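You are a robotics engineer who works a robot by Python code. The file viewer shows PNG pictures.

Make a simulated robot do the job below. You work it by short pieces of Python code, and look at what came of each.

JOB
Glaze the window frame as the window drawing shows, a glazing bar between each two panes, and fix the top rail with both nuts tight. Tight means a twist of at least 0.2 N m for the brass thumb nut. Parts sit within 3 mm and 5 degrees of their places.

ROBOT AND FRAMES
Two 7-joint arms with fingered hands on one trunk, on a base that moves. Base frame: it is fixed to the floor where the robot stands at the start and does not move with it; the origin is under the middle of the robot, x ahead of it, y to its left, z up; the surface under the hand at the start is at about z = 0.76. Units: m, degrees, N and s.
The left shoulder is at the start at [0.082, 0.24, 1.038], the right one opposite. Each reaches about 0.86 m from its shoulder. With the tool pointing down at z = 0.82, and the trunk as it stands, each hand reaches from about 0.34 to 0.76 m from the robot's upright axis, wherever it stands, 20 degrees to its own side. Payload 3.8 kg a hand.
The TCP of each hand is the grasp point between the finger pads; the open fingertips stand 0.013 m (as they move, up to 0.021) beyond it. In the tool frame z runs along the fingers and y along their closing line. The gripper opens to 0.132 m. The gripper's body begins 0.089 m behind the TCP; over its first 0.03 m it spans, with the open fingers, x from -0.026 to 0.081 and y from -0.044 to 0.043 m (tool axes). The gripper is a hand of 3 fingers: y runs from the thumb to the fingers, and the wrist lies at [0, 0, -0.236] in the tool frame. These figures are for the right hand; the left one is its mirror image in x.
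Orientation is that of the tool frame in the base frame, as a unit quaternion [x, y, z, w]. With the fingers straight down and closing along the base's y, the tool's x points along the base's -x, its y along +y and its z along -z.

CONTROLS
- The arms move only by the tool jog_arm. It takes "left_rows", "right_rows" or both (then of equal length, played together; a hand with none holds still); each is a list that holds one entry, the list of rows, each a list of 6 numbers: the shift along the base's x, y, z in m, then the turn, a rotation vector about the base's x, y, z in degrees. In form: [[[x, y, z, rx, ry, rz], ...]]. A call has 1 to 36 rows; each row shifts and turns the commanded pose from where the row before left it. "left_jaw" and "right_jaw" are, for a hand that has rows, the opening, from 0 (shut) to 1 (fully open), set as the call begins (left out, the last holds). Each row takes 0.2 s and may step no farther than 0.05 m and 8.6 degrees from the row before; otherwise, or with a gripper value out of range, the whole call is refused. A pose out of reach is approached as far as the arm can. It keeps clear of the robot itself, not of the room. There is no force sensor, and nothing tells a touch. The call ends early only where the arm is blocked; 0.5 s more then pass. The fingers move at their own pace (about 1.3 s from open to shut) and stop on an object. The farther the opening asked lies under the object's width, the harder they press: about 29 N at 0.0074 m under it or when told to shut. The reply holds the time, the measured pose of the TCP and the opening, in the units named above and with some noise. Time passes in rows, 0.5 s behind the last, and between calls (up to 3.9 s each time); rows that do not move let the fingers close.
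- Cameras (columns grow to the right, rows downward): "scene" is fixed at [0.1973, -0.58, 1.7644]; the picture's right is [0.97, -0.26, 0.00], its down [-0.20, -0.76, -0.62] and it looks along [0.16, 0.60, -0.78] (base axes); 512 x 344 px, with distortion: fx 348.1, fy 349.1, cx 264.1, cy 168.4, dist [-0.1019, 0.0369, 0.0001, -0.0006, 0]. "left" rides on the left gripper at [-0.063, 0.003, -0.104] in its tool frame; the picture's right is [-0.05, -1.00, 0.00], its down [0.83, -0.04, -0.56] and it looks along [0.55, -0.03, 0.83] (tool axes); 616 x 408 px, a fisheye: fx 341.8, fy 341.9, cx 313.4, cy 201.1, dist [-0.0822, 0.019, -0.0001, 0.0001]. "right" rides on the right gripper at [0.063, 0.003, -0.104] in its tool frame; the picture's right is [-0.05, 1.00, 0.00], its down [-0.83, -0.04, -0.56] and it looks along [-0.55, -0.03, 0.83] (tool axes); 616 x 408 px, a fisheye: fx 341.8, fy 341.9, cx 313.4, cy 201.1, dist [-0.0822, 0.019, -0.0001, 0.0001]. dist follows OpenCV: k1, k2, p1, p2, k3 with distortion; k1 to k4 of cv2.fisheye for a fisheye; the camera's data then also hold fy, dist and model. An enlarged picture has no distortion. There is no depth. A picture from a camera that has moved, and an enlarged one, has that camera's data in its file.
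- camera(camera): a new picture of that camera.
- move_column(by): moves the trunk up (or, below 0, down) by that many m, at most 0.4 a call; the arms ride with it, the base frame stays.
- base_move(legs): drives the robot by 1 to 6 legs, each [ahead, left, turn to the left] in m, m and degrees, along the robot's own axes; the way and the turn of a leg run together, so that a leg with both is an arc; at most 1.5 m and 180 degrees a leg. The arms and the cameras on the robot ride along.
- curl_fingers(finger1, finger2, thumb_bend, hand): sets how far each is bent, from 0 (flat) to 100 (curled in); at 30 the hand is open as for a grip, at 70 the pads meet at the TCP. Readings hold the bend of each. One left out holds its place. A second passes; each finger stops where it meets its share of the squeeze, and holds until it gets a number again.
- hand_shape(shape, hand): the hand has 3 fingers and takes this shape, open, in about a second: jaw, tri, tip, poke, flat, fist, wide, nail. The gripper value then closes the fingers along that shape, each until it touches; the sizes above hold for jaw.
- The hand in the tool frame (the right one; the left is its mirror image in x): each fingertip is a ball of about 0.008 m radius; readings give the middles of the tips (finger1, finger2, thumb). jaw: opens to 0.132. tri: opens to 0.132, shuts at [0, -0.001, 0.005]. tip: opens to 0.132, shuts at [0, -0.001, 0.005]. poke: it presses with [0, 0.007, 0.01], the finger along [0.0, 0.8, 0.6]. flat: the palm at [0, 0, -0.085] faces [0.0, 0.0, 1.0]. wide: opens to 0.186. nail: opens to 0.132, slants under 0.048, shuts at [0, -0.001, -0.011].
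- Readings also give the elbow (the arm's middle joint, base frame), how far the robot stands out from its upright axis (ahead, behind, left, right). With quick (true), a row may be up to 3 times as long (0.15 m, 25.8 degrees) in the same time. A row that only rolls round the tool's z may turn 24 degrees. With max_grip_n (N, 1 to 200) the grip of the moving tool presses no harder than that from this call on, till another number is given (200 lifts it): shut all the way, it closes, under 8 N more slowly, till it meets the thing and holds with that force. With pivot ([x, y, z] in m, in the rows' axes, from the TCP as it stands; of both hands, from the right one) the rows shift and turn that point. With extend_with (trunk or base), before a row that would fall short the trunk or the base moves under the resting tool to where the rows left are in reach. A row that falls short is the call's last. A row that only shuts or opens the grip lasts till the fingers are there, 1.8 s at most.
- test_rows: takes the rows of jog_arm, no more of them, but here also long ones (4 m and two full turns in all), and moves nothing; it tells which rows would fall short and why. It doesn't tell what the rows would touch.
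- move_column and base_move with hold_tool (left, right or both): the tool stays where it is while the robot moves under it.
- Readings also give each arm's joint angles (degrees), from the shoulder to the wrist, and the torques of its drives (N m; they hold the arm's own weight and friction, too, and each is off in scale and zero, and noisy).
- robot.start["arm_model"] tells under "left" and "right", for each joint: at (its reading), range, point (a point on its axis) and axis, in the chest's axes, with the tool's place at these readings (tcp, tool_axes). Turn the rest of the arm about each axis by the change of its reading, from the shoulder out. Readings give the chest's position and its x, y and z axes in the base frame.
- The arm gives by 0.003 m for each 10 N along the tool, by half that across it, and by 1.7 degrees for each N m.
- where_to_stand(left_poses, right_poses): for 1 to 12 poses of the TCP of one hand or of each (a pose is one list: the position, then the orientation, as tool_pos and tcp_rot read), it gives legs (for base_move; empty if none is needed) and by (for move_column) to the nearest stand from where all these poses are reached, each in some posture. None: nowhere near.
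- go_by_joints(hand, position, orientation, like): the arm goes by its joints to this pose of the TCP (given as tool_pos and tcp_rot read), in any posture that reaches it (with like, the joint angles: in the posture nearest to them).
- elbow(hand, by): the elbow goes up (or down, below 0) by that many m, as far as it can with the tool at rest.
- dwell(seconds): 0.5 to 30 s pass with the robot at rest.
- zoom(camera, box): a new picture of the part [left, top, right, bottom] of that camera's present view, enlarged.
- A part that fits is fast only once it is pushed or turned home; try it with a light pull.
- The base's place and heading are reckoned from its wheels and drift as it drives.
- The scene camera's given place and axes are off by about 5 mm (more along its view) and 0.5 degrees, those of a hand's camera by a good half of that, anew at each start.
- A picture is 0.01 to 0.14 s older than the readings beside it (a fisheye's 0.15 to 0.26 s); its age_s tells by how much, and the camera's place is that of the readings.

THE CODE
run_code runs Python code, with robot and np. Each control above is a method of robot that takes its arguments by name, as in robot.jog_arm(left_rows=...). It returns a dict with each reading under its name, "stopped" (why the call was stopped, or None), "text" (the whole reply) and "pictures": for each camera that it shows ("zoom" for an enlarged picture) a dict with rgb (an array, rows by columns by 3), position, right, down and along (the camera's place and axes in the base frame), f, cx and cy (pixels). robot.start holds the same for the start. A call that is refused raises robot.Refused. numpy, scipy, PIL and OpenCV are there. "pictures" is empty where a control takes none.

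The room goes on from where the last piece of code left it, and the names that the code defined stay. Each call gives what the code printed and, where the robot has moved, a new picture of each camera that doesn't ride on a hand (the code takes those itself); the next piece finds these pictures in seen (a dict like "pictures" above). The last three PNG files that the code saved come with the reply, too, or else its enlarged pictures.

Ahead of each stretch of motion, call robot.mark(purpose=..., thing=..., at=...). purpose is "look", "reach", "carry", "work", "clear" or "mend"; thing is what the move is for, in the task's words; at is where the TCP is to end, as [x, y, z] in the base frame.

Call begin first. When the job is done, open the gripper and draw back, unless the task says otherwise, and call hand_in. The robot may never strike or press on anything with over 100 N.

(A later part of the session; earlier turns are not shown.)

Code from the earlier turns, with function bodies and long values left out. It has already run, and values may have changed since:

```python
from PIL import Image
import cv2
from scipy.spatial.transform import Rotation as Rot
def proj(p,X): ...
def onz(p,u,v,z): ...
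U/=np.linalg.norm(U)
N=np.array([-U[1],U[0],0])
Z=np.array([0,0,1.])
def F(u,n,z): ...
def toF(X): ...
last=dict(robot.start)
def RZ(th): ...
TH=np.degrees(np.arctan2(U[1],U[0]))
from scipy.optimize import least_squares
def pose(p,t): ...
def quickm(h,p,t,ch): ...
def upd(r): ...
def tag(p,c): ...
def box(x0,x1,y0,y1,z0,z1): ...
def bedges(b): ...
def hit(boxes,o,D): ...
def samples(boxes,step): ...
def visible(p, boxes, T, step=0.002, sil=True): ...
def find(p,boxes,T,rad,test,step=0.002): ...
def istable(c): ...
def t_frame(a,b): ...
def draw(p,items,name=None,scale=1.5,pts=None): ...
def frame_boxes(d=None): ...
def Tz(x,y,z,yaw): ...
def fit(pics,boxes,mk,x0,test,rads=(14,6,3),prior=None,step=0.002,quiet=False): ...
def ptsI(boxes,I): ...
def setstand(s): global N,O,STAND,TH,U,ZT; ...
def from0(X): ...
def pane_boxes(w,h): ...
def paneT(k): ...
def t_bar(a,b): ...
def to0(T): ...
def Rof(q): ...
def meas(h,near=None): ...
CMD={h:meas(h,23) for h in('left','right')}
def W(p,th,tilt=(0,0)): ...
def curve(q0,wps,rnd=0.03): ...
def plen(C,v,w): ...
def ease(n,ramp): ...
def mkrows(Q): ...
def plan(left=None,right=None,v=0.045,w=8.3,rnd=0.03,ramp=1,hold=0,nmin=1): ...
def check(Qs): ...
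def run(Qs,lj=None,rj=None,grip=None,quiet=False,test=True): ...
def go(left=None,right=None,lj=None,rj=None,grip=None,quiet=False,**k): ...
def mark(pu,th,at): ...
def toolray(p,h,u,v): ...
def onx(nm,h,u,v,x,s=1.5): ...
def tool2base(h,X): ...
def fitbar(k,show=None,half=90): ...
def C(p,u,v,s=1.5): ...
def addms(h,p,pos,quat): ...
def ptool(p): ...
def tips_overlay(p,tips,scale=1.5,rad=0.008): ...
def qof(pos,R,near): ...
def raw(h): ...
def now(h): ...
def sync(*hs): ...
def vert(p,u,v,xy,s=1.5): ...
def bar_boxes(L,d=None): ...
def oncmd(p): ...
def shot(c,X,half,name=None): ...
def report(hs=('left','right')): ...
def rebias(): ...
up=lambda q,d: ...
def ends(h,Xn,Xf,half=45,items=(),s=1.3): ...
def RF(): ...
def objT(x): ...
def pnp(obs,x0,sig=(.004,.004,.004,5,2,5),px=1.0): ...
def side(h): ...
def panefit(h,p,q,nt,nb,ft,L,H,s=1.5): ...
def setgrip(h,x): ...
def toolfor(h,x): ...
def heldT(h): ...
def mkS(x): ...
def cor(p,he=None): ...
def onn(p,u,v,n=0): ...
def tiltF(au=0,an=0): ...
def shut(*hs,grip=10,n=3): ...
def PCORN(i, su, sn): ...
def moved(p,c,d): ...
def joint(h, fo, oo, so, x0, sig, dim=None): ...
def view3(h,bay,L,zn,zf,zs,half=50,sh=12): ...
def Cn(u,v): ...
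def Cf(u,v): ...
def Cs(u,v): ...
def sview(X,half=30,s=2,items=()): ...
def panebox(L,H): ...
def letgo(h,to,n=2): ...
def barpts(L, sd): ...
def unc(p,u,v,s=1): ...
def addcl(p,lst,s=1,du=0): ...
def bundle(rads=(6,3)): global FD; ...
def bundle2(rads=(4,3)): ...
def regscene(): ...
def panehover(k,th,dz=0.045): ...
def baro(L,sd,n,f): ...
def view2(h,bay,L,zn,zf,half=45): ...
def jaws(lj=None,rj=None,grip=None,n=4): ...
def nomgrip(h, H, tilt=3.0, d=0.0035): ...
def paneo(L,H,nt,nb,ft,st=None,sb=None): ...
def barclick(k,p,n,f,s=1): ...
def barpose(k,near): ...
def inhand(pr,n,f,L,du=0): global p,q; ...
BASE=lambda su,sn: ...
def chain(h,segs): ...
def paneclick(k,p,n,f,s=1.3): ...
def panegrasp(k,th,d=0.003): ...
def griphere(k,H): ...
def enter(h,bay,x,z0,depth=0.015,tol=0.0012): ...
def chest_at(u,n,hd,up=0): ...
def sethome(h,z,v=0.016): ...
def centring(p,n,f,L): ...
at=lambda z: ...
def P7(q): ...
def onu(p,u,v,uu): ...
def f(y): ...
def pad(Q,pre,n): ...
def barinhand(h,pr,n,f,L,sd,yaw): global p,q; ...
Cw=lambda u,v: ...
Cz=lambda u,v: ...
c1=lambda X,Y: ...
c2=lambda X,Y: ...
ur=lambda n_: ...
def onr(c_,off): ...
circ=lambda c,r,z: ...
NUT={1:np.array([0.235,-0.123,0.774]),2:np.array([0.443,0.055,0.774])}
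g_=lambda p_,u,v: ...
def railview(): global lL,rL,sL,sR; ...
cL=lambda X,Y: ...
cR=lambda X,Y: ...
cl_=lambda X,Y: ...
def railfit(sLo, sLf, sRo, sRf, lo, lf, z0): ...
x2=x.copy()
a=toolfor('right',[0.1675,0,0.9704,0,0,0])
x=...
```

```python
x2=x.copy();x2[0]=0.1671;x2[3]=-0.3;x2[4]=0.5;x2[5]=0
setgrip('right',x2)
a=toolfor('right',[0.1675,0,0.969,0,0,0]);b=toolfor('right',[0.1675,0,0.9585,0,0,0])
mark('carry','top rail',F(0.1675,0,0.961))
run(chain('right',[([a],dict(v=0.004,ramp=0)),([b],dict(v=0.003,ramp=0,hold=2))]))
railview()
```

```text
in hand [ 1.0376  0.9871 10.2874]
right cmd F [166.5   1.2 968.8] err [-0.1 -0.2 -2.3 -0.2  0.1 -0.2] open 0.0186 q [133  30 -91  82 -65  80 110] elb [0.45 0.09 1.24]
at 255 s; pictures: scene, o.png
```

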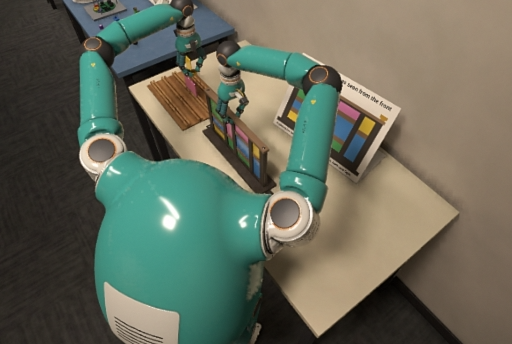

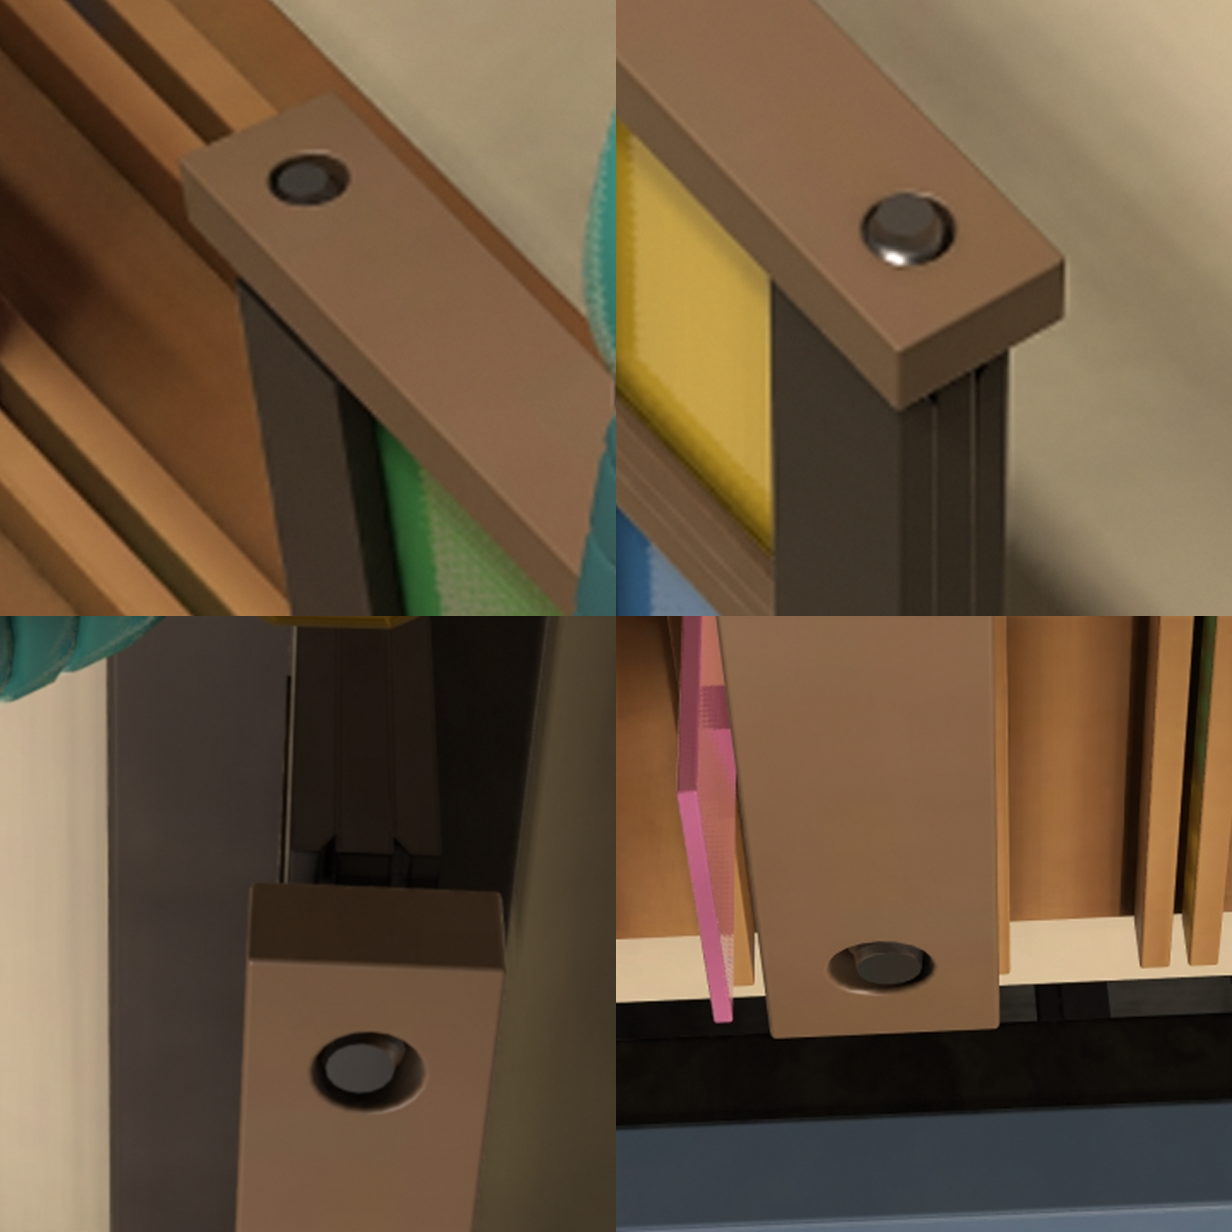

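```python
b=toolfor('right',[0.1674,-0.0004,0.9502,0,0,0])
run(chain('right',[([up(b,0.006),b],dict(v=0.003,ramp=0,hold=2,rnd=0.001))]))
railview()
```

```text
right cmd F [166.4   0.8 960.5] err [-0.6  0.5 -0.1 -0.2  0.2 -0.2] open 0.0186 q [133  29 -91  83 -66  79 111] elb [0.45 0.08 1.23]
at 256 s; pictures: scene, o.png
```

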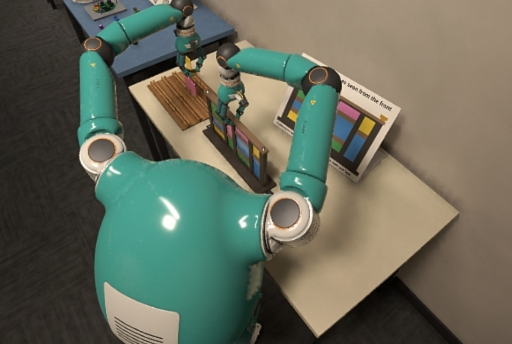

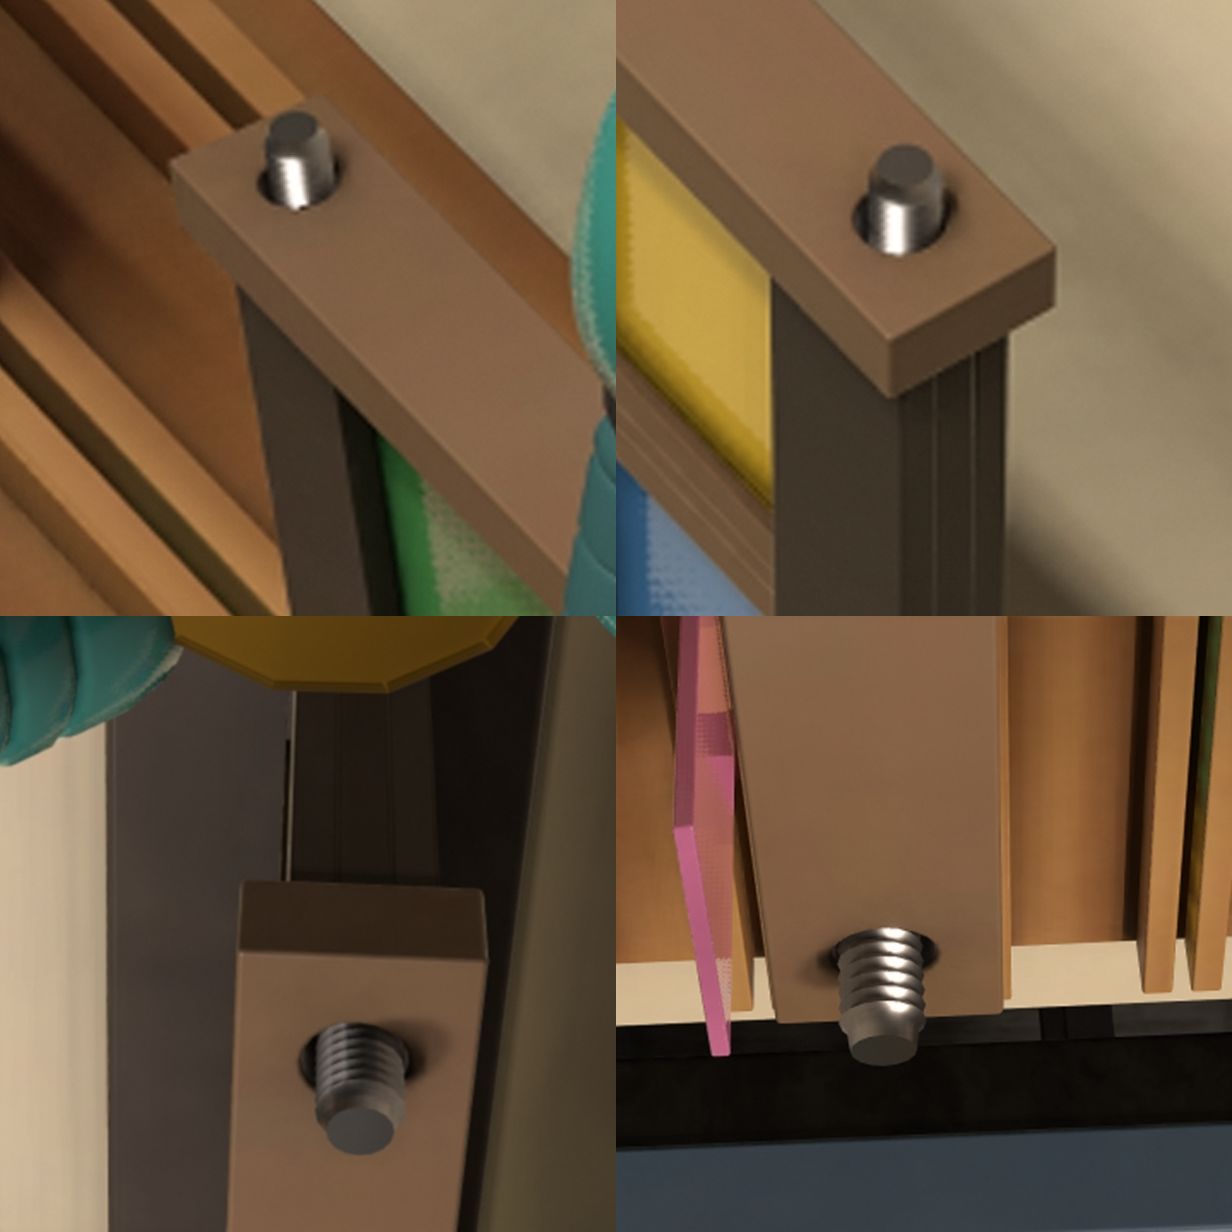

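```python
x=railfit([(('h',-1),cL(299,180)),(('c',-1,-1,1),cL(170,161)),(('c',-1,1,1),cL(323,93))],[(PCORN(1,-1,-1),cL(250-15,362-122+27)),][:0],
 [(('h',1),cR(901,217)),(('c',1,-1,1),cR(889,339)),(('c',1,1,1),cR(1056,249)),(('c',1,1,0),cR(1055,305)),(('c',1,-1,0),cR(891,397))],[],
 [(('h',-1),cl_(355,1063)),(('c',-1,-1,0),cl_(243,881)),(('c',-1,1,0),cl_(484,890)),(('c',-1,-1,1),cl_(238,952)),(('c',-1,1,1),cl_(488,961))],[],0.951)
def onnz(c_,uu): return np.round(toF(onu(*c_,uu))*1e3,1)
print('stud tops',onnz(cL(295,130),0.0),onnz(cR(904,166),0.335),'left cam',onnz(cl_(360,1131),0.0))
pl=shot('left',CMD['left'][:3]-0.004*Z,60);Image.fromarray(pl['rgb']).save('o.png')
```

```text
rail [166.3    0.54 950.19   0.03  -0.03  -0.07] +- [1.41 0.94 1.64 0.35 0.25 0.17] dims [180.2442  10.8487   9.4415] 
left off [-0.52 -1.54 -0.42 -0.    0.02 -0.09] scene off [-0.5252  0.4321 -0.2398 -0.0733] 
res [ 0.3  0.5 -0.2 -0.4 -0.1 -0.1  0.2  1.   0.5  0.  -0.  -1.2 -0.1  0.1 -0.5  0.2  0.3  0.1 -0.5 -0.5 -0.9  0.3  0.4 -0.4  0.5  0.5  0.5 -0.3 -1.1 -0.8 -0.
 -0.2 -0.   0.1 -0.4 -0.2  0.1 -0.1 -0.   0. ]
holes (underside) [array([ -1.2 ,   0.75, 950.11]), array([333.8 ,   0.34, 950.26])]
stud tops [ -0.    0.5 968.2] [335.   -0.3 969.7] left cam [ -0.    2.8 967.5]
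at 256 s; pictures: o.png
```

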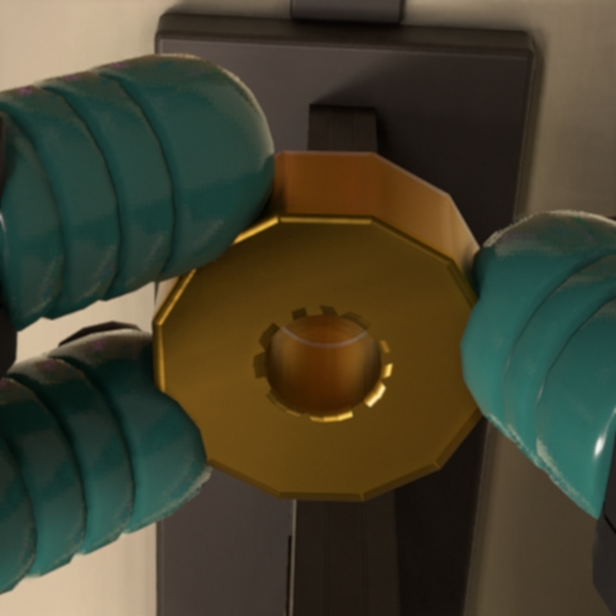

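```python
def nutfit(h,pl,top,low):
    t_,R_=ptool(pl);pc=cor(pl)
    def pts(y):
        Rn=Rot.from_rotvec(np.radians([y[3],y[4],0]))
        v=lambda a,z:t_+R_.apply(y[:3]+Rn.apply([0.013*np.cos(np.radians(a+y[5])),0.013*np.sin(np.radians(a+y[5])),z]))
        return [(v(a,0.0005),uv) for a,uv in top]+[(v(a,y[6]),uv) for a,uv in low]
    f=lambda y:np.concatenate([proj(pc,X)-uv for X,uv in pts(y)]+[y[3:5]/4,[(y[6]-0.0095)/0.0003]])
    s_=least_squares(f,[0,0,0.001,0,0,0,0.0095],x_scale='jac');y=s_.x;sd=np.sqrt(np.diag(np.linalg.inv(s_.jac.T@s_.jac)));k=np.array([1e3,1e3,1e3,1,1,1,1e3])
    print('nut top in tool',np.round(y*k,2),'+-',np.round(sd*k,2),'res',np.round(s_.fun,1));return y
yL=nutfit('left',pl,[(165,(279,214)),(195,(374,215)),(225,(447,251)),(315,(440,469)),(345,(364,501)),(15,(281,499)),(105,(153,325))],[(165,(275,152)),(195,(377,152)),(225,(446,192))])
print(last['left_fingertips'])
```

```text
nut top in tool [ 1.41  0.87  2.89  0.02 -0.85 -2.51 10.43] +- [0.18 0.03 0.31 0.31 0.36 0.15 0.16] res [-2.6 -1.8 -1.7 -2.   6.   5.1  1.4 -2.9  1.4 -0.6 -1.3  0.7 -0.8 -0.9  5.3 -0.1 -7.1  0.6 -0.5  1.9  0.  -0.2  3.1]
[[-0.0121, 0.014, 0.0051], [0.0122, 0.0171, 0.0049], [0.0004, -0.0174, 0.004]]
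at 256 s; pictures: none, as the robot has not moved
```

```python
sN1=shot('scene',CMD['left'][:3]-0.005*Z,9);cN1=CMD['left'].copy()
Rl=Rof(CMD['left']);cn=CMD['left'][:3]+Rl.apply([0,0,0.0025])
im1=draw(sN1,[],None,2,pts=np.vstack([cn,circ(cn,0.013,0)]))[38:654,204:820]
pl2=shot('left',CMD['left'][:3]-0.004*Z,95);t_,R_=ptool(pl2)
def ballpts(p,c,r):
    d=c-cor(p)['position'];d/=np.linalg.norm(d);a=np.cross(d,Z);a/=np.linalg.norm(a);b=np.cross(d,a)
    return [c+r*(np.cos(t)*a+np.sin(t)*b) for t in np.arange(0,6.28,0.35)]
pts=np.vstack([ballpts(pl2,t_+R_.apply(c_),0.008) for c_ in([-0.012,0.0145,0.005],[0.012,0.0168,0.005],[0,-0.0174,0.004])])
Image.fromarray(np.hstack([im1,draw(pl2,[],None,1,pts=pts)])).save('o.png')
```

```text
at 256 s; pictures: o.png
```

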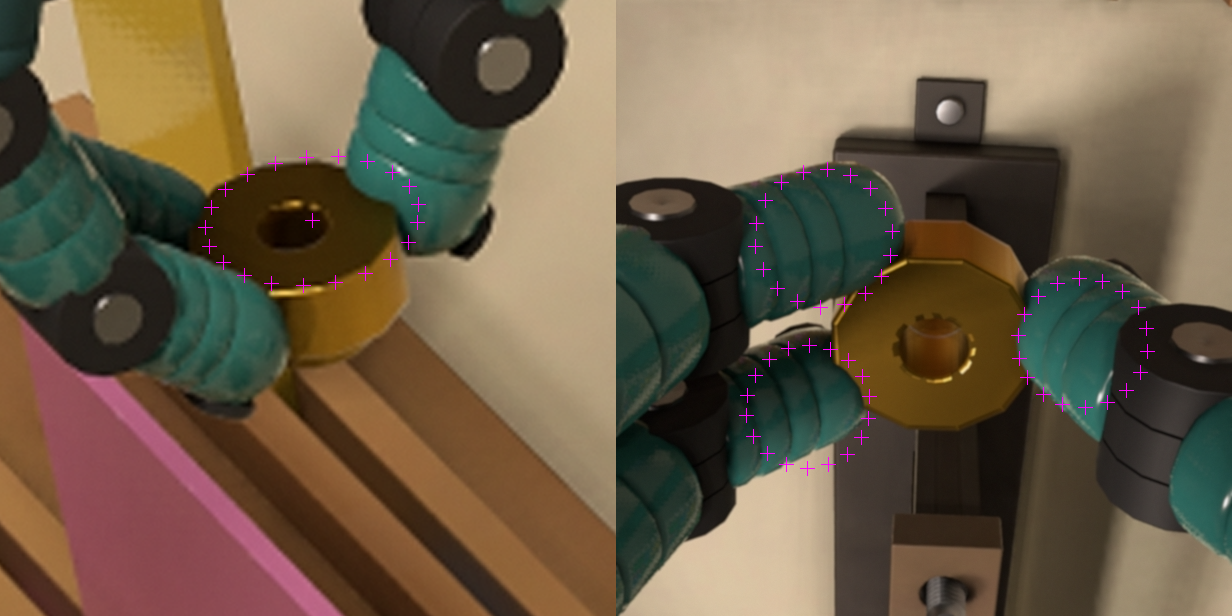

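```python
NH={'left':np.array([0.0024,0.0009,0.0025])}
BIAS={'left':np.array([-0.0021,-0.0023,0.001]),'right':np.array([-0.0003,-0.0017,-0.0005])}
SU={'left':0.0,'right':0.335}
def onstud(h,zb,th,off=None):
    # commanded pose that puts the held nut's underside at height zb over its stud
    off=NH[h] if off is None else off
    q=W(F(*(np.array([SU[h],0,zb+0.016])-BIAS[h])),th);q[:3]-=Rof(q).apply(off);return q
c=CMD['right'].copy()
hl=onstud('left',0.9735,256);hr=W(F(*NUT[2])+0.045*Z,-125)
Q=plan(left=[np.r_[F(-0.012,0,1.004),235,0,0],hl],right=[up(c,0.036),W(F(0.44,0.055,0.995),-170),hr],rnd={'left':0.01,'right':[0.015,0.05]},hold=2)
for a,b in zip(Q['right'],Q['left']): print(np.round(toF(a[:3]),3),np.round(a[3]),np.round(toF(b[:3]),3),round(b[3]))
print(check(Q))
```

```text
[0.166 0.001 0.96 ] -247.0 [-0.085 -0.003  1.005] 112
[0.166 0.001 0.98 ] -247.0 [-0.083 -0.003  1.005] 116
[0.186 0.005 0.996] -242.0 [-0.078 -0.003  1.005] 124
[0.211 0.01  0.996] -235.0 [-0.073 -0.003  1.005] 132
[0.236 0.015 0.996] -228.0 [-0.068 -0.002  1.005] 140
[0.261 0.02  0.996] -221.0 [-0.064 -0.002  1.005] 148
[0.286 0.025 0.996] -213.0 [-0.059 -0.002  1.005] 156
[0.311 0.03  0.996] -206.0 [-0.054 -0.002  1.005] 164
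[0.336 0.034 0.996] -199.0 [-0.049 -0.002  1.005] 172
[0.361 0.039 0.995] -192.0 [-0.045 -0.001  1.004] 180
[0.386 0.044 0.995] -185.0 [-0.04  -0.001  1.004] 188
[0.409 0.049 0.993] -178.0 [-0.035 -0.001  1.004] 196
[0.426 0.052 0.984] -171.0 [-0.03  -0.001  1.004] 204
[0.437 0.054 0.968] -164.0 [-0.026 -0.001  1.004] 212
[0.441 0.055 0.944] -157.0 [-0.021 -0.     1.004] 220
[0.441 0.055 0.916] -150.0 [-0.016 -0.     1.003] 228
[0.442 0.055 0.888] -143.0 [-0.011 -0.     1.002] 236
[0.442 0.055 0.861] -136.0 [-0.005  0.     0.998] 244
[0.443 0.055 0.833] -129.0 [0.001 0.    0.993] 252
[0.443 0.055 0.819] -125.0 [0.004 0.    0.991] 256
[0.443 0.055 0.819] -125.0 [0.004 0.    0.991] 256
[0.443 0.055 0.819] -125.0 [0.004 0.    0.991] 256
every row is in reach
at 256 s; pictures: scene
```

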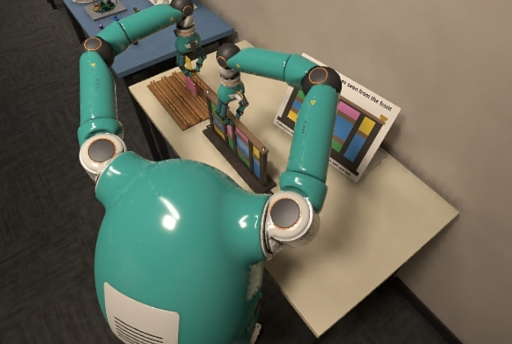

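```python
mark('clear','top rail',up(c,0.036))
jaws(rj=0.040,n=2)
mark('carry','brass thumb nut',hl)
run(Q)
f_=lambda s:cv2.resize(s['rgb'],None,fx=2,fy=2,interpolation=cv2.INTER_CUBIC)[38:654,204:820]
sL=shot('scene',F(0,0,0.975),9);lL=shot('left',F(0,0,0.972),75);pr=shot('right',F(*NUT[2]),70)
Image.fromarray(np.hstack([f_(sL),lL['rgb'],draw(pr,[],None,1,pts=circ(F(*NUT[2]),0.013,0))])).save('o.png')
```

```text
open 0.0152 0.0404
left cmd F [  3.5   0.2 991. ] err [ 2.1  0.2 -0.4 -0.1 -0.3  0.1] open 0.0151 q [129  66 -99  87 -67  84 154] elb [-0.03 -0.3   1.25]
right cmd F [443.  55. 819.] err [-0.4  0.  -2.3  0.2  0.   0.1] open 0.0405 q [102  72 -91 134 -98  72  -4] elb [0.7  0.17 1.15]
at 262 s; pictures: scene, o.png
```

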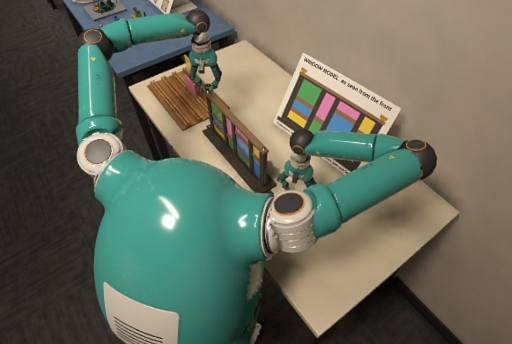

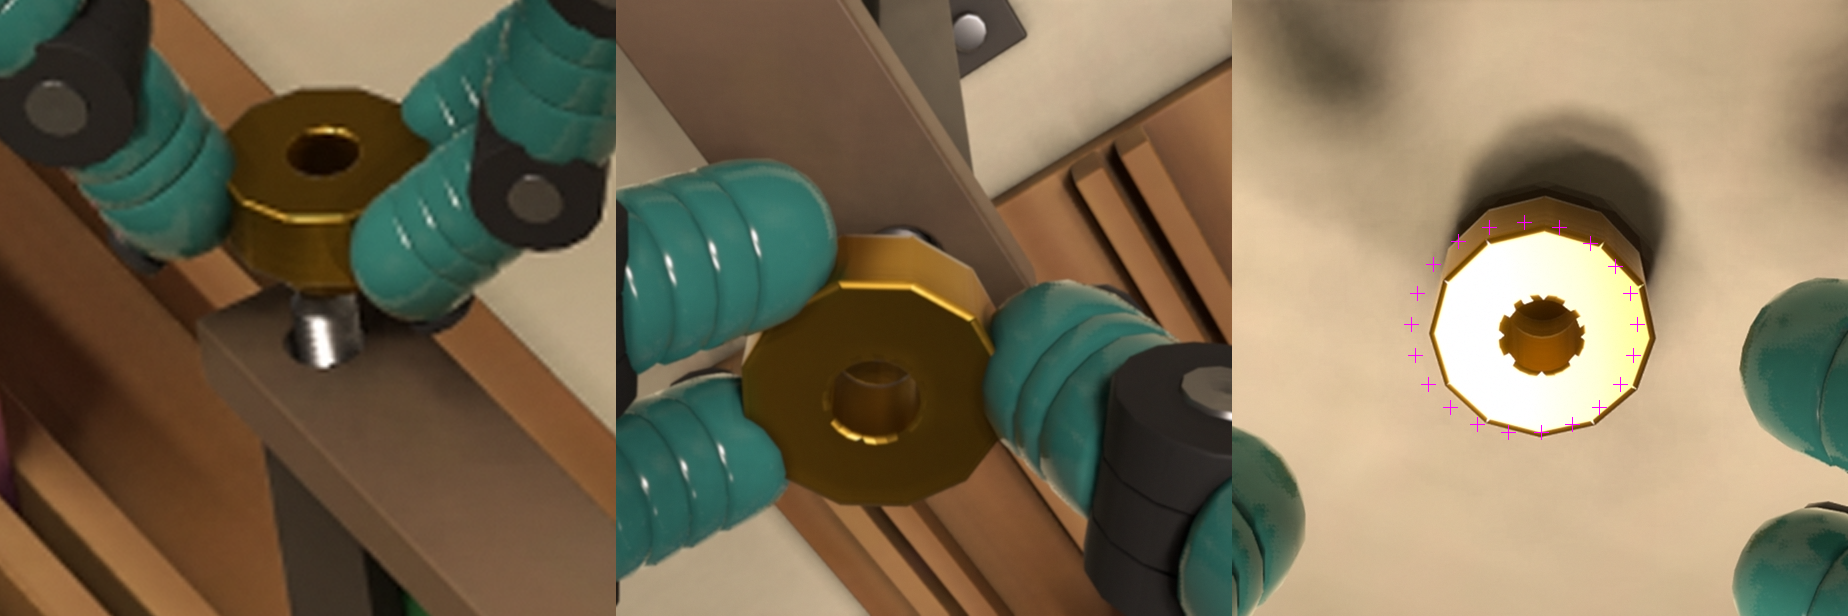

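```python
ZR=ZT+0.0095
def nutover(h,sp,ph,s_nut,s_hole,h_nut,edges,arc=(),sr=(0,0)):
    c=CMD[h][:3].copy();t_,R_=ptool(ph);H=np.array([SU[h],0,ZR])+[sr[0],sr[1],0]
    def f(y):
        X=F(*y[:3]);d=y[3:9];pm=moved(cor(ph),c,d);r=[]
        if sp is not None:
            ps,u,v=C(sp,s_nut[0]+204,s_nut[1]+38,2);r.append((proj(ps,X)+y[9:11]-[u,v])/0.8)
            ps,u,v=C(sp,s_hole[0]+204,s_hole[1]+38,2);r.append((proj(ps,F(*H))+y[9:11]-[u,v])/0.8)
        r.append((proj(pm,X)-h_nut)/2)
        for uv,ax,val in edges: r.append([(toF(onz(pm,*uv,ZR))[ax]-H[ax]-val)/0.0002])
        for uv in arc: r.append([(np.linalg.norm(toF(onz(pm,*uv,ZR))-H)-0.0052)/0.0003])
        r.append([((t_[2]+d[2]-X[2])-NH[h][2])/0.0008]);r.append(d/np.array([.004,.004,.0015,.2,.2,.2]));r.append(y[9:11]/3)
        return np.concatenate(r)
    s_=least_squares(f,np.r_[toF(c)-[0,0,.003],np.zeros(8)],x_scale='jac');y=s_.x;sd=np.sqrt(np.diag(np.linalg.inv(s_.jac.T@s_.jac)))
    print('nut top',np.round(y[:3]*1e3,2),'+-',np.round(sd[:3]*1e3,2),'cam off',np.round([y[3:6]@U*1e3,y[3:6]@N*1e3,y[5]*1e3],2),'res',np.round(s_.fun,1));return y[:3]
print([np.round(toF(onz(*C(lL,a-616,b,1),ZR))*1e3,1) for a,b in((862,0),(1035,283),(617,39),(708,162),(905,228),(936,245))])
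XL=nutover('left',sL,lL,(324,152),(323,341),(873-616,400),[((862-616,0),1,0.0109),((1030-616,275),1,0.0109),((1,39),1,-0.0109),((708-616,162),1,-0.0109)],[(905-616,228),(936-616,245)],sr=(-0.0001,-0.0003))
V=np.array([toF(onz(*C(pr,a-1232,b,1),0.7745)) for a,b in((1545,228),(1604,243),(1644,284),(1656,339),(1639,390),(1596,425),(1541,437),(1486,422),(1445,386),(1430,334),(1444,281),(1487,242))])
cc=V.mean(0);print(cc,np.linalg.norm(V-cc,axis=1).mean()*2,np.round((np.degrees(np.arctan2(*(V-cc)[:,[1,0]].T))+TH)%30,1))
```

```text
[array([ 29.1, -13.9, 960.2]), array([ -7.7, -12.9, 960.2]), array([ 39.6,   9.2, 960.2]), array([ 24.1,   9.4, 960.2]), array([  6. ,  -4.2, 960.2]), array([  2.4,  -6. , 960.2])]
nut top [-29.34  15.97 943.32] +- [0.62 0.36 0.74] cam off [-51.52  27.85 -79.38] res [  2.8  39.7  -2.5 -37.    2.5  20.9 -74.5 -66.4  74.7  78.4  13.7  18.5 -42.8   1.6  14.6 -52.9  36.6   2.2 -20.   -0.9 -10.2]
[0.4451 0.0559 0.7745] 0.025922788007919677 [21.2 20.8 21.2 20.8 21.3 21.4 21.  20.1 20.4 20.7 21.1 21.1]
at 262 s; pictures: none, as the robot has not moved
```

```python
XL=nutover('left',sL,lL,(324,152),(323,341),(873-616,400),[((862-616,0),1,-0.0111),((1030-616,275),1,-0.0111),((1,39),1,0.0109),((708-616,162),1,0.0109)],[(905-616,228),(936-616,245)],sr=(-0.0001,-0.0003))
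```

```text
nut top [  1.9    2.91 988.4 ] +- [0.57 0.29 0.63] cam off [-1.98  1.76 -1.1 ] res [ 0.4  0.5 -0.4 -0.4  0.4  0.4 -4.1 -0.   0.6  1.3 -0.1 -3.  -1.2  0.2  0.6 -0.7 -0.3 -0.   1.1 -0.3 -0.4]
at 262 s; pictures: none, as the robot has not moved
```

```python
def nutover(h,sp,ph,s_nut,s_hole,h_nut,edges,arc=(),sr=(0,0),show=None):
    c=CMD[h][:3].copy();t_,R_=ptool(ph);H=np.array([SU[h],0,ZR])+[sr[0],sr[1],0]
    def f(y):
        X=F(*y[:3]);d=y[3:9];pm=moved(cor(ph),c,d);r=[]
        if sp is not None:
            ps,u,v=C(sp,s_nut[0]+204,s_nut[1]+38,2);r.append((proj(ps,X)+y[9:11]-[u,v])/0.8)
            ps,u,v=C(sp,s_hole[0]+204,s_hole[1]+38,2);r.append((proj(ps,F(*H))+y[9:11]-[u,v])/0.8)
        r.append((proj(pm,X)-h_nut)/2)
        for uv,ax,val,zz in edges: r.append([(toF(onz(pm,*uv,zz))[ax]-H[ax]-val)/0.0002])
        for uv in arc: r.append([(np.linalg.norm(toF(onz(pm,*uv,ZR))-H)-0.0052)/0.0003])
        r.append([((t_[2]+d[2]-X[2])-NH[h][2])/0.0008]);r.append(d/np.array([.004,.004,.0015,.2,.2,.2]));r.append(y[9:11]/3)
        return np.concatenate(r)
    s_=least_squares(f,np.r_[toF(c)-[0,0,.003],np.zeros(8)],x_scale='jac');y=s_.x;sd=np.sqrt(np.diag(np.linalg.inv(s_.jac.T@s_.jac)))
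    print('nut top',np.round(y[:3]*1e3,2),'+-',np.round(sd[:3]*1e3,2),'cam off',np.round([y[3:6]@U*1e3,y[3:6]@N*1e3,y[5]*1e3],2),'res',np.round(s_.fun,1))
    if show:
        pm=moved(cor(ph),c,y[3:9]);pts=np.vstack([circ(F(*H),0.0052,0),circ(F(*y[:3]),0.013,-0.0005),circ(F(*y[:3]),0.0045,0)])
        draw(pm,[([box(-.18,.18,-.011,.011,0,.0095)],objT(np.array([0.1675+sr[0],sr[1],ZT,0,0,0])),(255,0,0))],show,1.8,pts=pts)
    return y[:3]
XL=nutover('left',sL,lL,(324,152),(323,341),(873-616,400),[((862-616,0),1,-0.011,ZT),((1030-616,275),1,-0.011,ZT),((1,39),1,0.0109,ZR),((708-616,162),1,0.0109,ZR)],[(905-616,228),(936-616,245)],sr=(-0.0001,-0.0003),show='o')
```

```text
nut top [  2.12   2.44 989.08] +- [0.59 0.3  0.64] cam off [-1.19  0.68  1.11] res [-0.6 -0.1  0.6  0.2 -0.6 -0.1 -1.1  2.7 -1.  -0.4  0.9 -0.9  0.7  0.   0.3  0.7 -0.4  0.3  1.9 -0.  -0.2]
at 262 s; pictures: o.png
```

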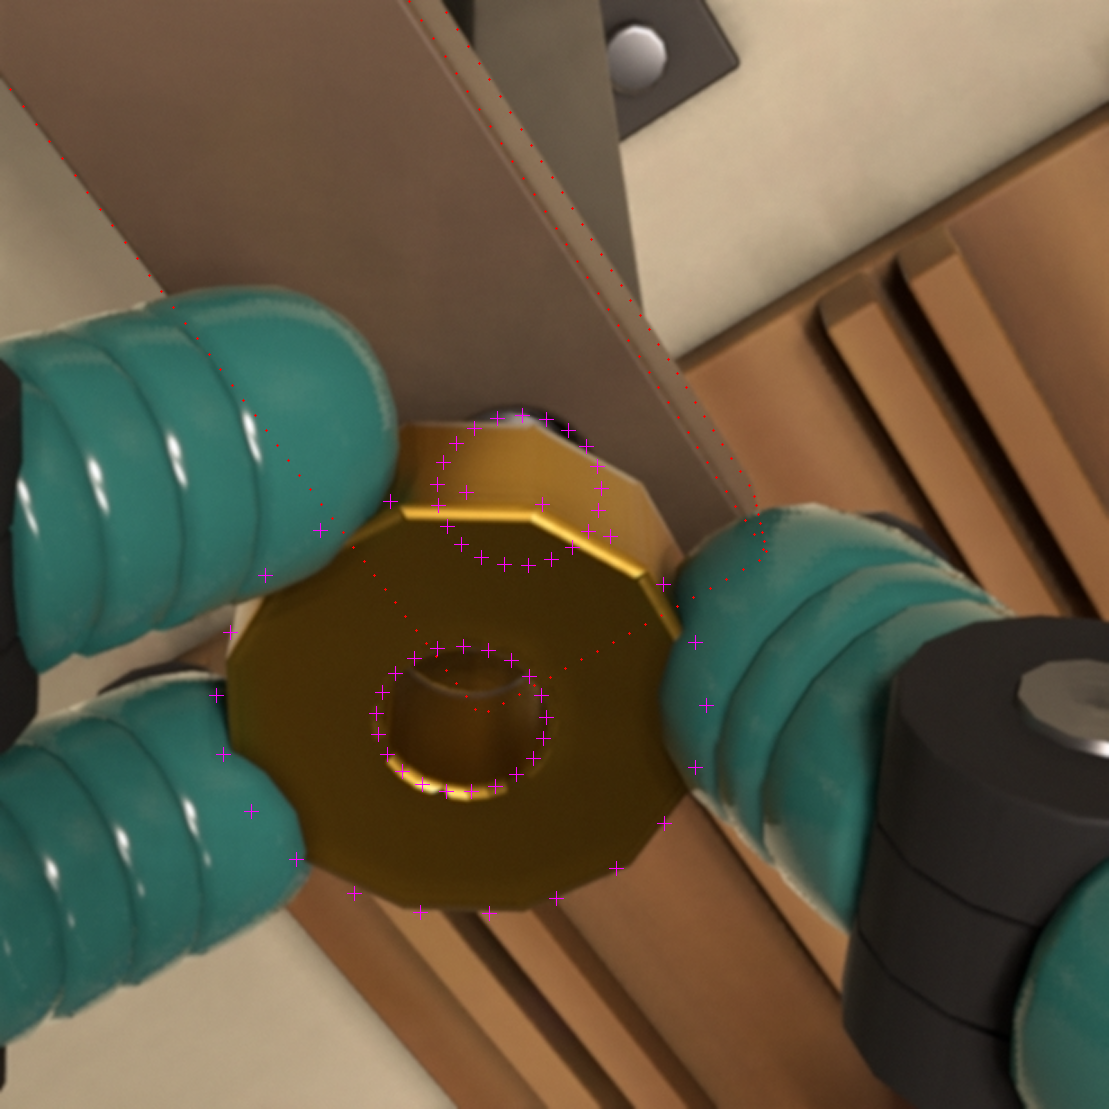

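```python
NH['left']=np.array([0.0022,0.0016,0.0025])
a=CMD['left'].copy();a[:3]+=-0.0021*U-0.0024*N-0.0025*Z
NUT[2]=cc.copy()
gr=W(F(*NUT[2][:2],0.7765),-114);gr[:3]-=Rof(gr).apply([0,0.0008,0])
Qr=chain('right',[([up(gr,0.012)],dict(v=0.015)),([gr],dict(v=0.005,ramp=0,hold=2))])['right']
Ql=plan(left=[a],v=0.002,ramp=0)['left']
mark('reach','brass thumb nut',gr)
run({'right':Qr,'left':pad(Ql,0,len(Qr))})
sL=shot('scene',F(0,0,0.975),9);lL=shot('left',F(0,0,0.972),75);pr=shot('right',F(*NUT[2]),100);t_,R_=ptool(pr)
pts=np.vstack([ballpts(pr,t_+R_.apply(c_),0.008) for c_ in([-0.012,0.0278,0.0055],[0.012,0.0278,0.0055],[0,-0.0286,0.0043])]+[circ(F(*NUT[2]),0.013,0)])
Image.fromarray(np.hstack([f_(sL),lL['rgb'],draw(pr,[],None,1,pts=pts)])).save('o.png');print(last['right_fingertips'])
```

```text
right cmd F [444.5  55.3 776.5] err [-0.   0.9 -1.7 -0.1  0.   0.1] open 0.0405 q [  97   69  -93  132 -105   69  -14] elb [0.7  0.17 1.12]
left cmd F [  1.4  -2.2 988.5] err [ 1.8  1.8 -0.  -0.1 -0.2  0.1] open 0.0151 q [128  66 -99  87 -67  84 154] elb [-0.03 -0.3   1.24]
[[0.0116, 0.028, 0.0057], [-0.0116, 0.0277, 0.005], [-0.0002, -0.0285, 0.0037]]
at 264 s; pictures: scene, o.png
```

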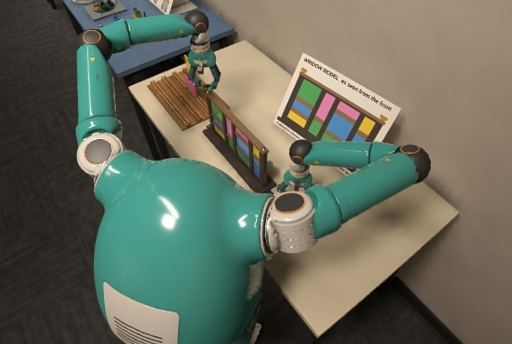

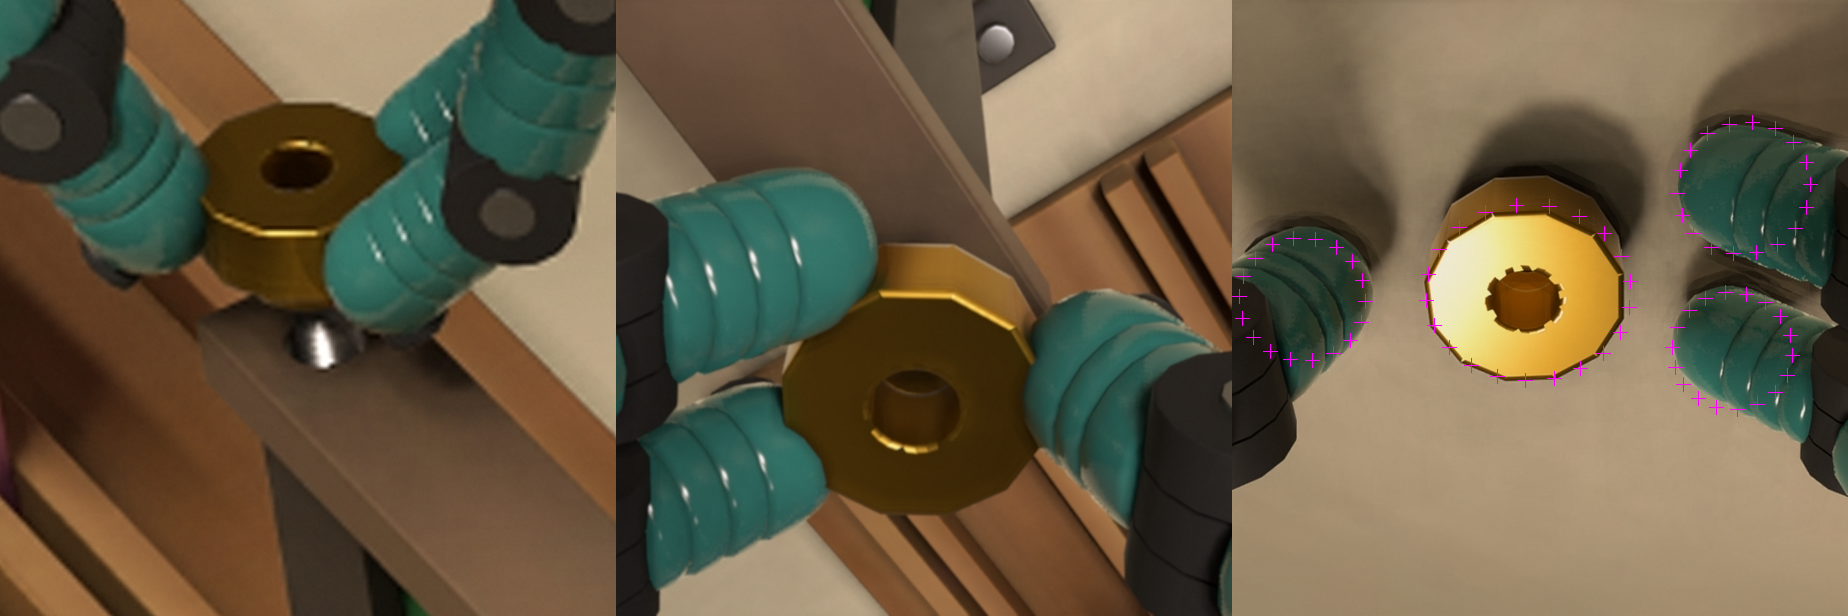

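```python
mark('reach','brass thumb nut',CMD['right'])
jaws(rj=0.0,grip=20,n=5)
pr=shot('right',CMD['right'][:3]-0.004*Z,60)
NH['right']=np.array([-0.0005,0.001,0.0015]);BIAS['right']=np.array([-0.0005,-0.0012,-0.0008])
c=CMD['right'].copy();hr=onstud('right',0.9735,33)
Q=plan(right=[up(c,0.06),W(F(0.435,0.05,1.002),-40),np.r_[hr[:2],1.003,24,0,0],hr],rnd=[0.03,0.05,0.008],hold=2)
print(np.round([[*toF(a[:3]),a[3]] for a in Q['right']],3));print(check(Q))
Image.fromarray(pr['rgb']).save('o.png');print(last['right_fingertips'])
```

```text
open 0.0151 0.0184
[[   0.444    0.055    0.776 -114.   ]
 [   0.444    0.055    0.799 -114.   ]
 [   0.444    0.055    0.841 -109.576]
 [   0.443    0.054    0.865 -101.428]
 [   0.442    0.054    0.883  -93.281]
 [   0.441    0.053    0.901  -85.134]
 [   0.44     0.053    0.919  -76.987]
 [   0.439    0.052    0.938  -68.84 ]
 [   0.438    0.051    0.956  -60.693]
 [   0.435    0.05     0.971  -52.545]
 [   0.43     0.047    0.983  -44.398]
 [   0.423    0.044    0.992  -36.251]
 [   0.414    0.039    0.997  -28.104]
 [   0.403    0.034    1.001  -19.957]
 [   0.392    0.028    1.002  -11.809]
 [   0.379    0.022    1.003   -3.662]
 [   0.367    0.016    1.003    4.485]
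 [   0.354    0.01     1.003   12.632]
 [   0.342    0.003    1.003   20.779]
 [   0.337    0.001    0.997   28.926]
 [   0.337    0.001    0.992   33.   ]
 [   0.337    0.001    0.992   33.   ]
 [   0.337    0.001    0.992   33.   ]]
every row is in reach
[[0.012, 0.0168, 0.0054], [-0.0117, 0.0161, 0.0047], [-0.0002, -0.0172, 0.0036]]
at 266 s; pictures: scene, o.png
```

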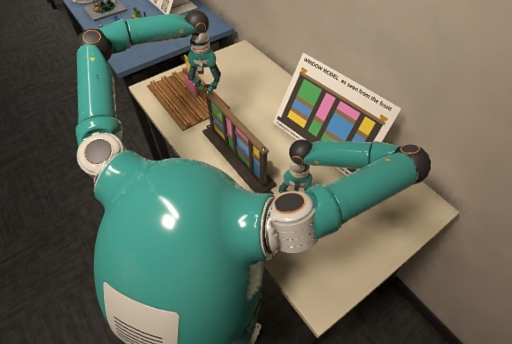

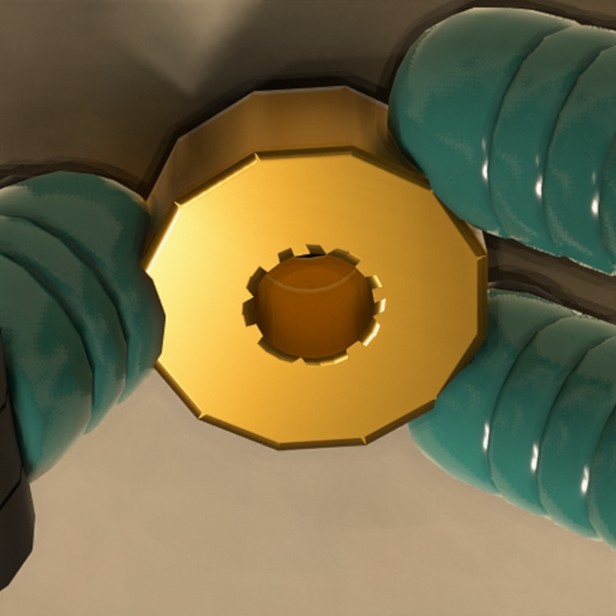

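```python
yR=nutfit('right',pr,[(-15,(255,152)),(15,(354,147)),(75,(487,256)),(105,(487,338)),(165,(367,445)),(195,(278,450)),(225,(198,419)),(-45,(175,204))],[(-15,(253,90)),(15,(346,86)),(-45,(178,138))])
NH['right']=np.array([yR[0],yR[1]+0.0002,yR[2]]);hr=onstud('right',0.9735,33)
mark('carry','brass thumb nut',hr)
go(right=[up(c,0.06),W(F(0.435,0.05,1.002),-40),np.r_[hr[:2],1.003,24,0,0],hr],rnd=[0.03,0.05,0.008],hold=2)
sR=shot('scene',F(0.335,0,0.975),9);rR=shot('right',F(0.335,0,0.972),85)
Image.fromarray(np.hstack([f_(sR),rR['rgb']])).save('o.png')
```

```text
nut top in tool [-0.08  1.79  0.34  2.12  0.8   0.28 10.42] +- [0.15 0.03 0.26 0.29 0.33 0.14 0.15] res [-0.2  1.3 -0.   0.2  1.3  0.2  0.5 -2.  -0.9 -0.2 -0.2  0.2 -0.5  0.1 -1.2 -1.5  0.8  1.5  0.3 -0.2  0.1  0.4  0.5  0.2  3.1]
right cmd F [337.5   1.5 990.6] err [ 0.6 -1.  -1.9 -0.  -0.1 -0.3] open 0.0181 q [ 119   55  -70  121  -73   92 -154] elb [0.59 0.16 1.21]
at 271 s; pictures: scene, o.png
```

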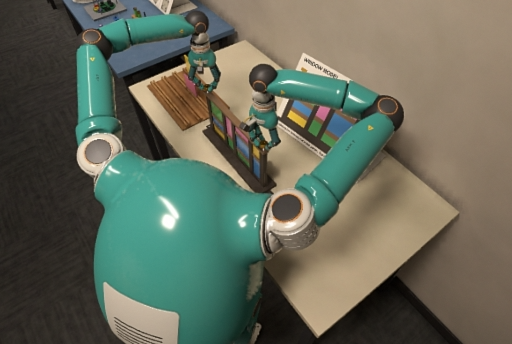

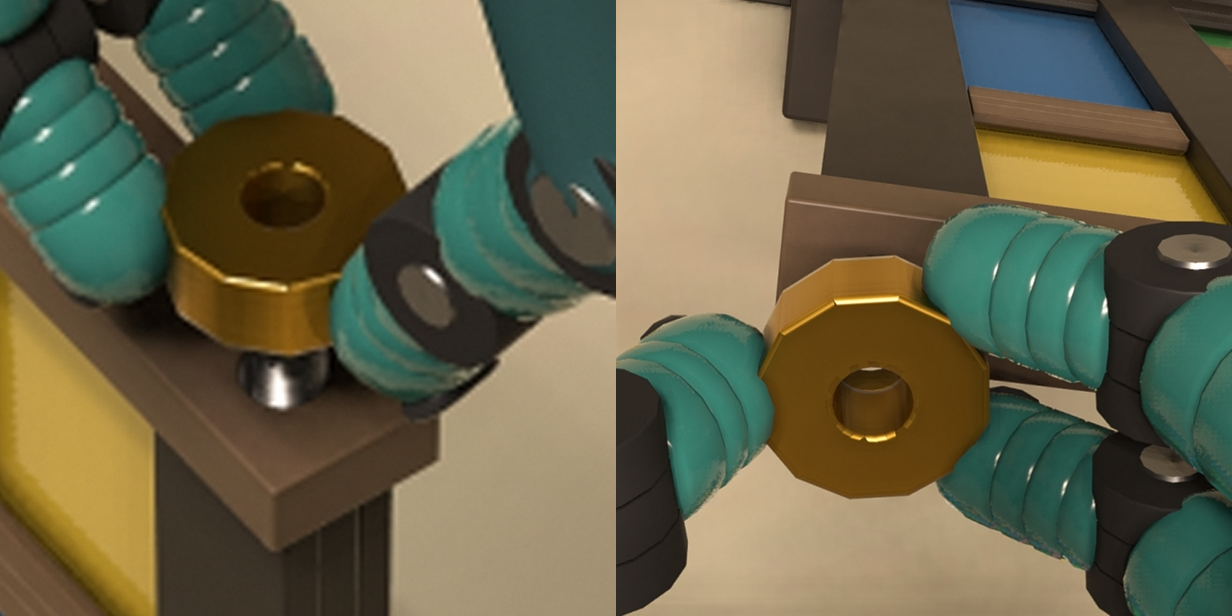

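```python
XR=nutover('right',sR,rR,(284,196),(284,372),(873-616,402),[((171,199),1,-0.0108,ZR),((319,217),1,-0.0108,ZR),((171,199),0,0.0126,ZR),((161,300),0,0.0127,ZR),((379,382),1,0.0109,ZR),((470,389),1,.0109,ZR),((176,172),1,-0.0109,ZT),((176,172),0,0.0126,ZT)],sr=(-0.0001,-0.0002),show='o')
XL=nutover('left',sL,lL,(297,165),(323,341),(912-616,410),[((861-616,0),1,-0.011,ZT),((1045-616,292),1,-0.011,ZT),((1,93),1,0.0109,ZR),((680-616,185),1,0.0109,ZR)],sr=(-0.0001,-0.0003),show='o2')
```

```text
nut top [335.41  -0.74 988.69] +- [0.26 0.31 0.49] cam off [-0.64 -1.72 -1.3 ] res [-0.1 -0.1  0.3  0.3 -0.2  0.1 -0.  -0.6  0.1 -0.1  1.5 -1.4  0.6  0.1  0.4 -0.5 -0.  -0.9  0.2  0.3 -0.5 -0.6 -0.9]
nut top [ -2.98  -0.   983.64] +- [1.09 0.42 0.94] cam off [-5.42  0.84 -4.74] res [-2.7  2.8  2.6 -2.6 -2.7  2.2 -5.5  0.1  2.3  6.8 -3.  -0.3  1.3 -3.2  0.5  1.8 -1.6  0.5 -1. ]
at 271 s; pictures: o.png, o2.png
```

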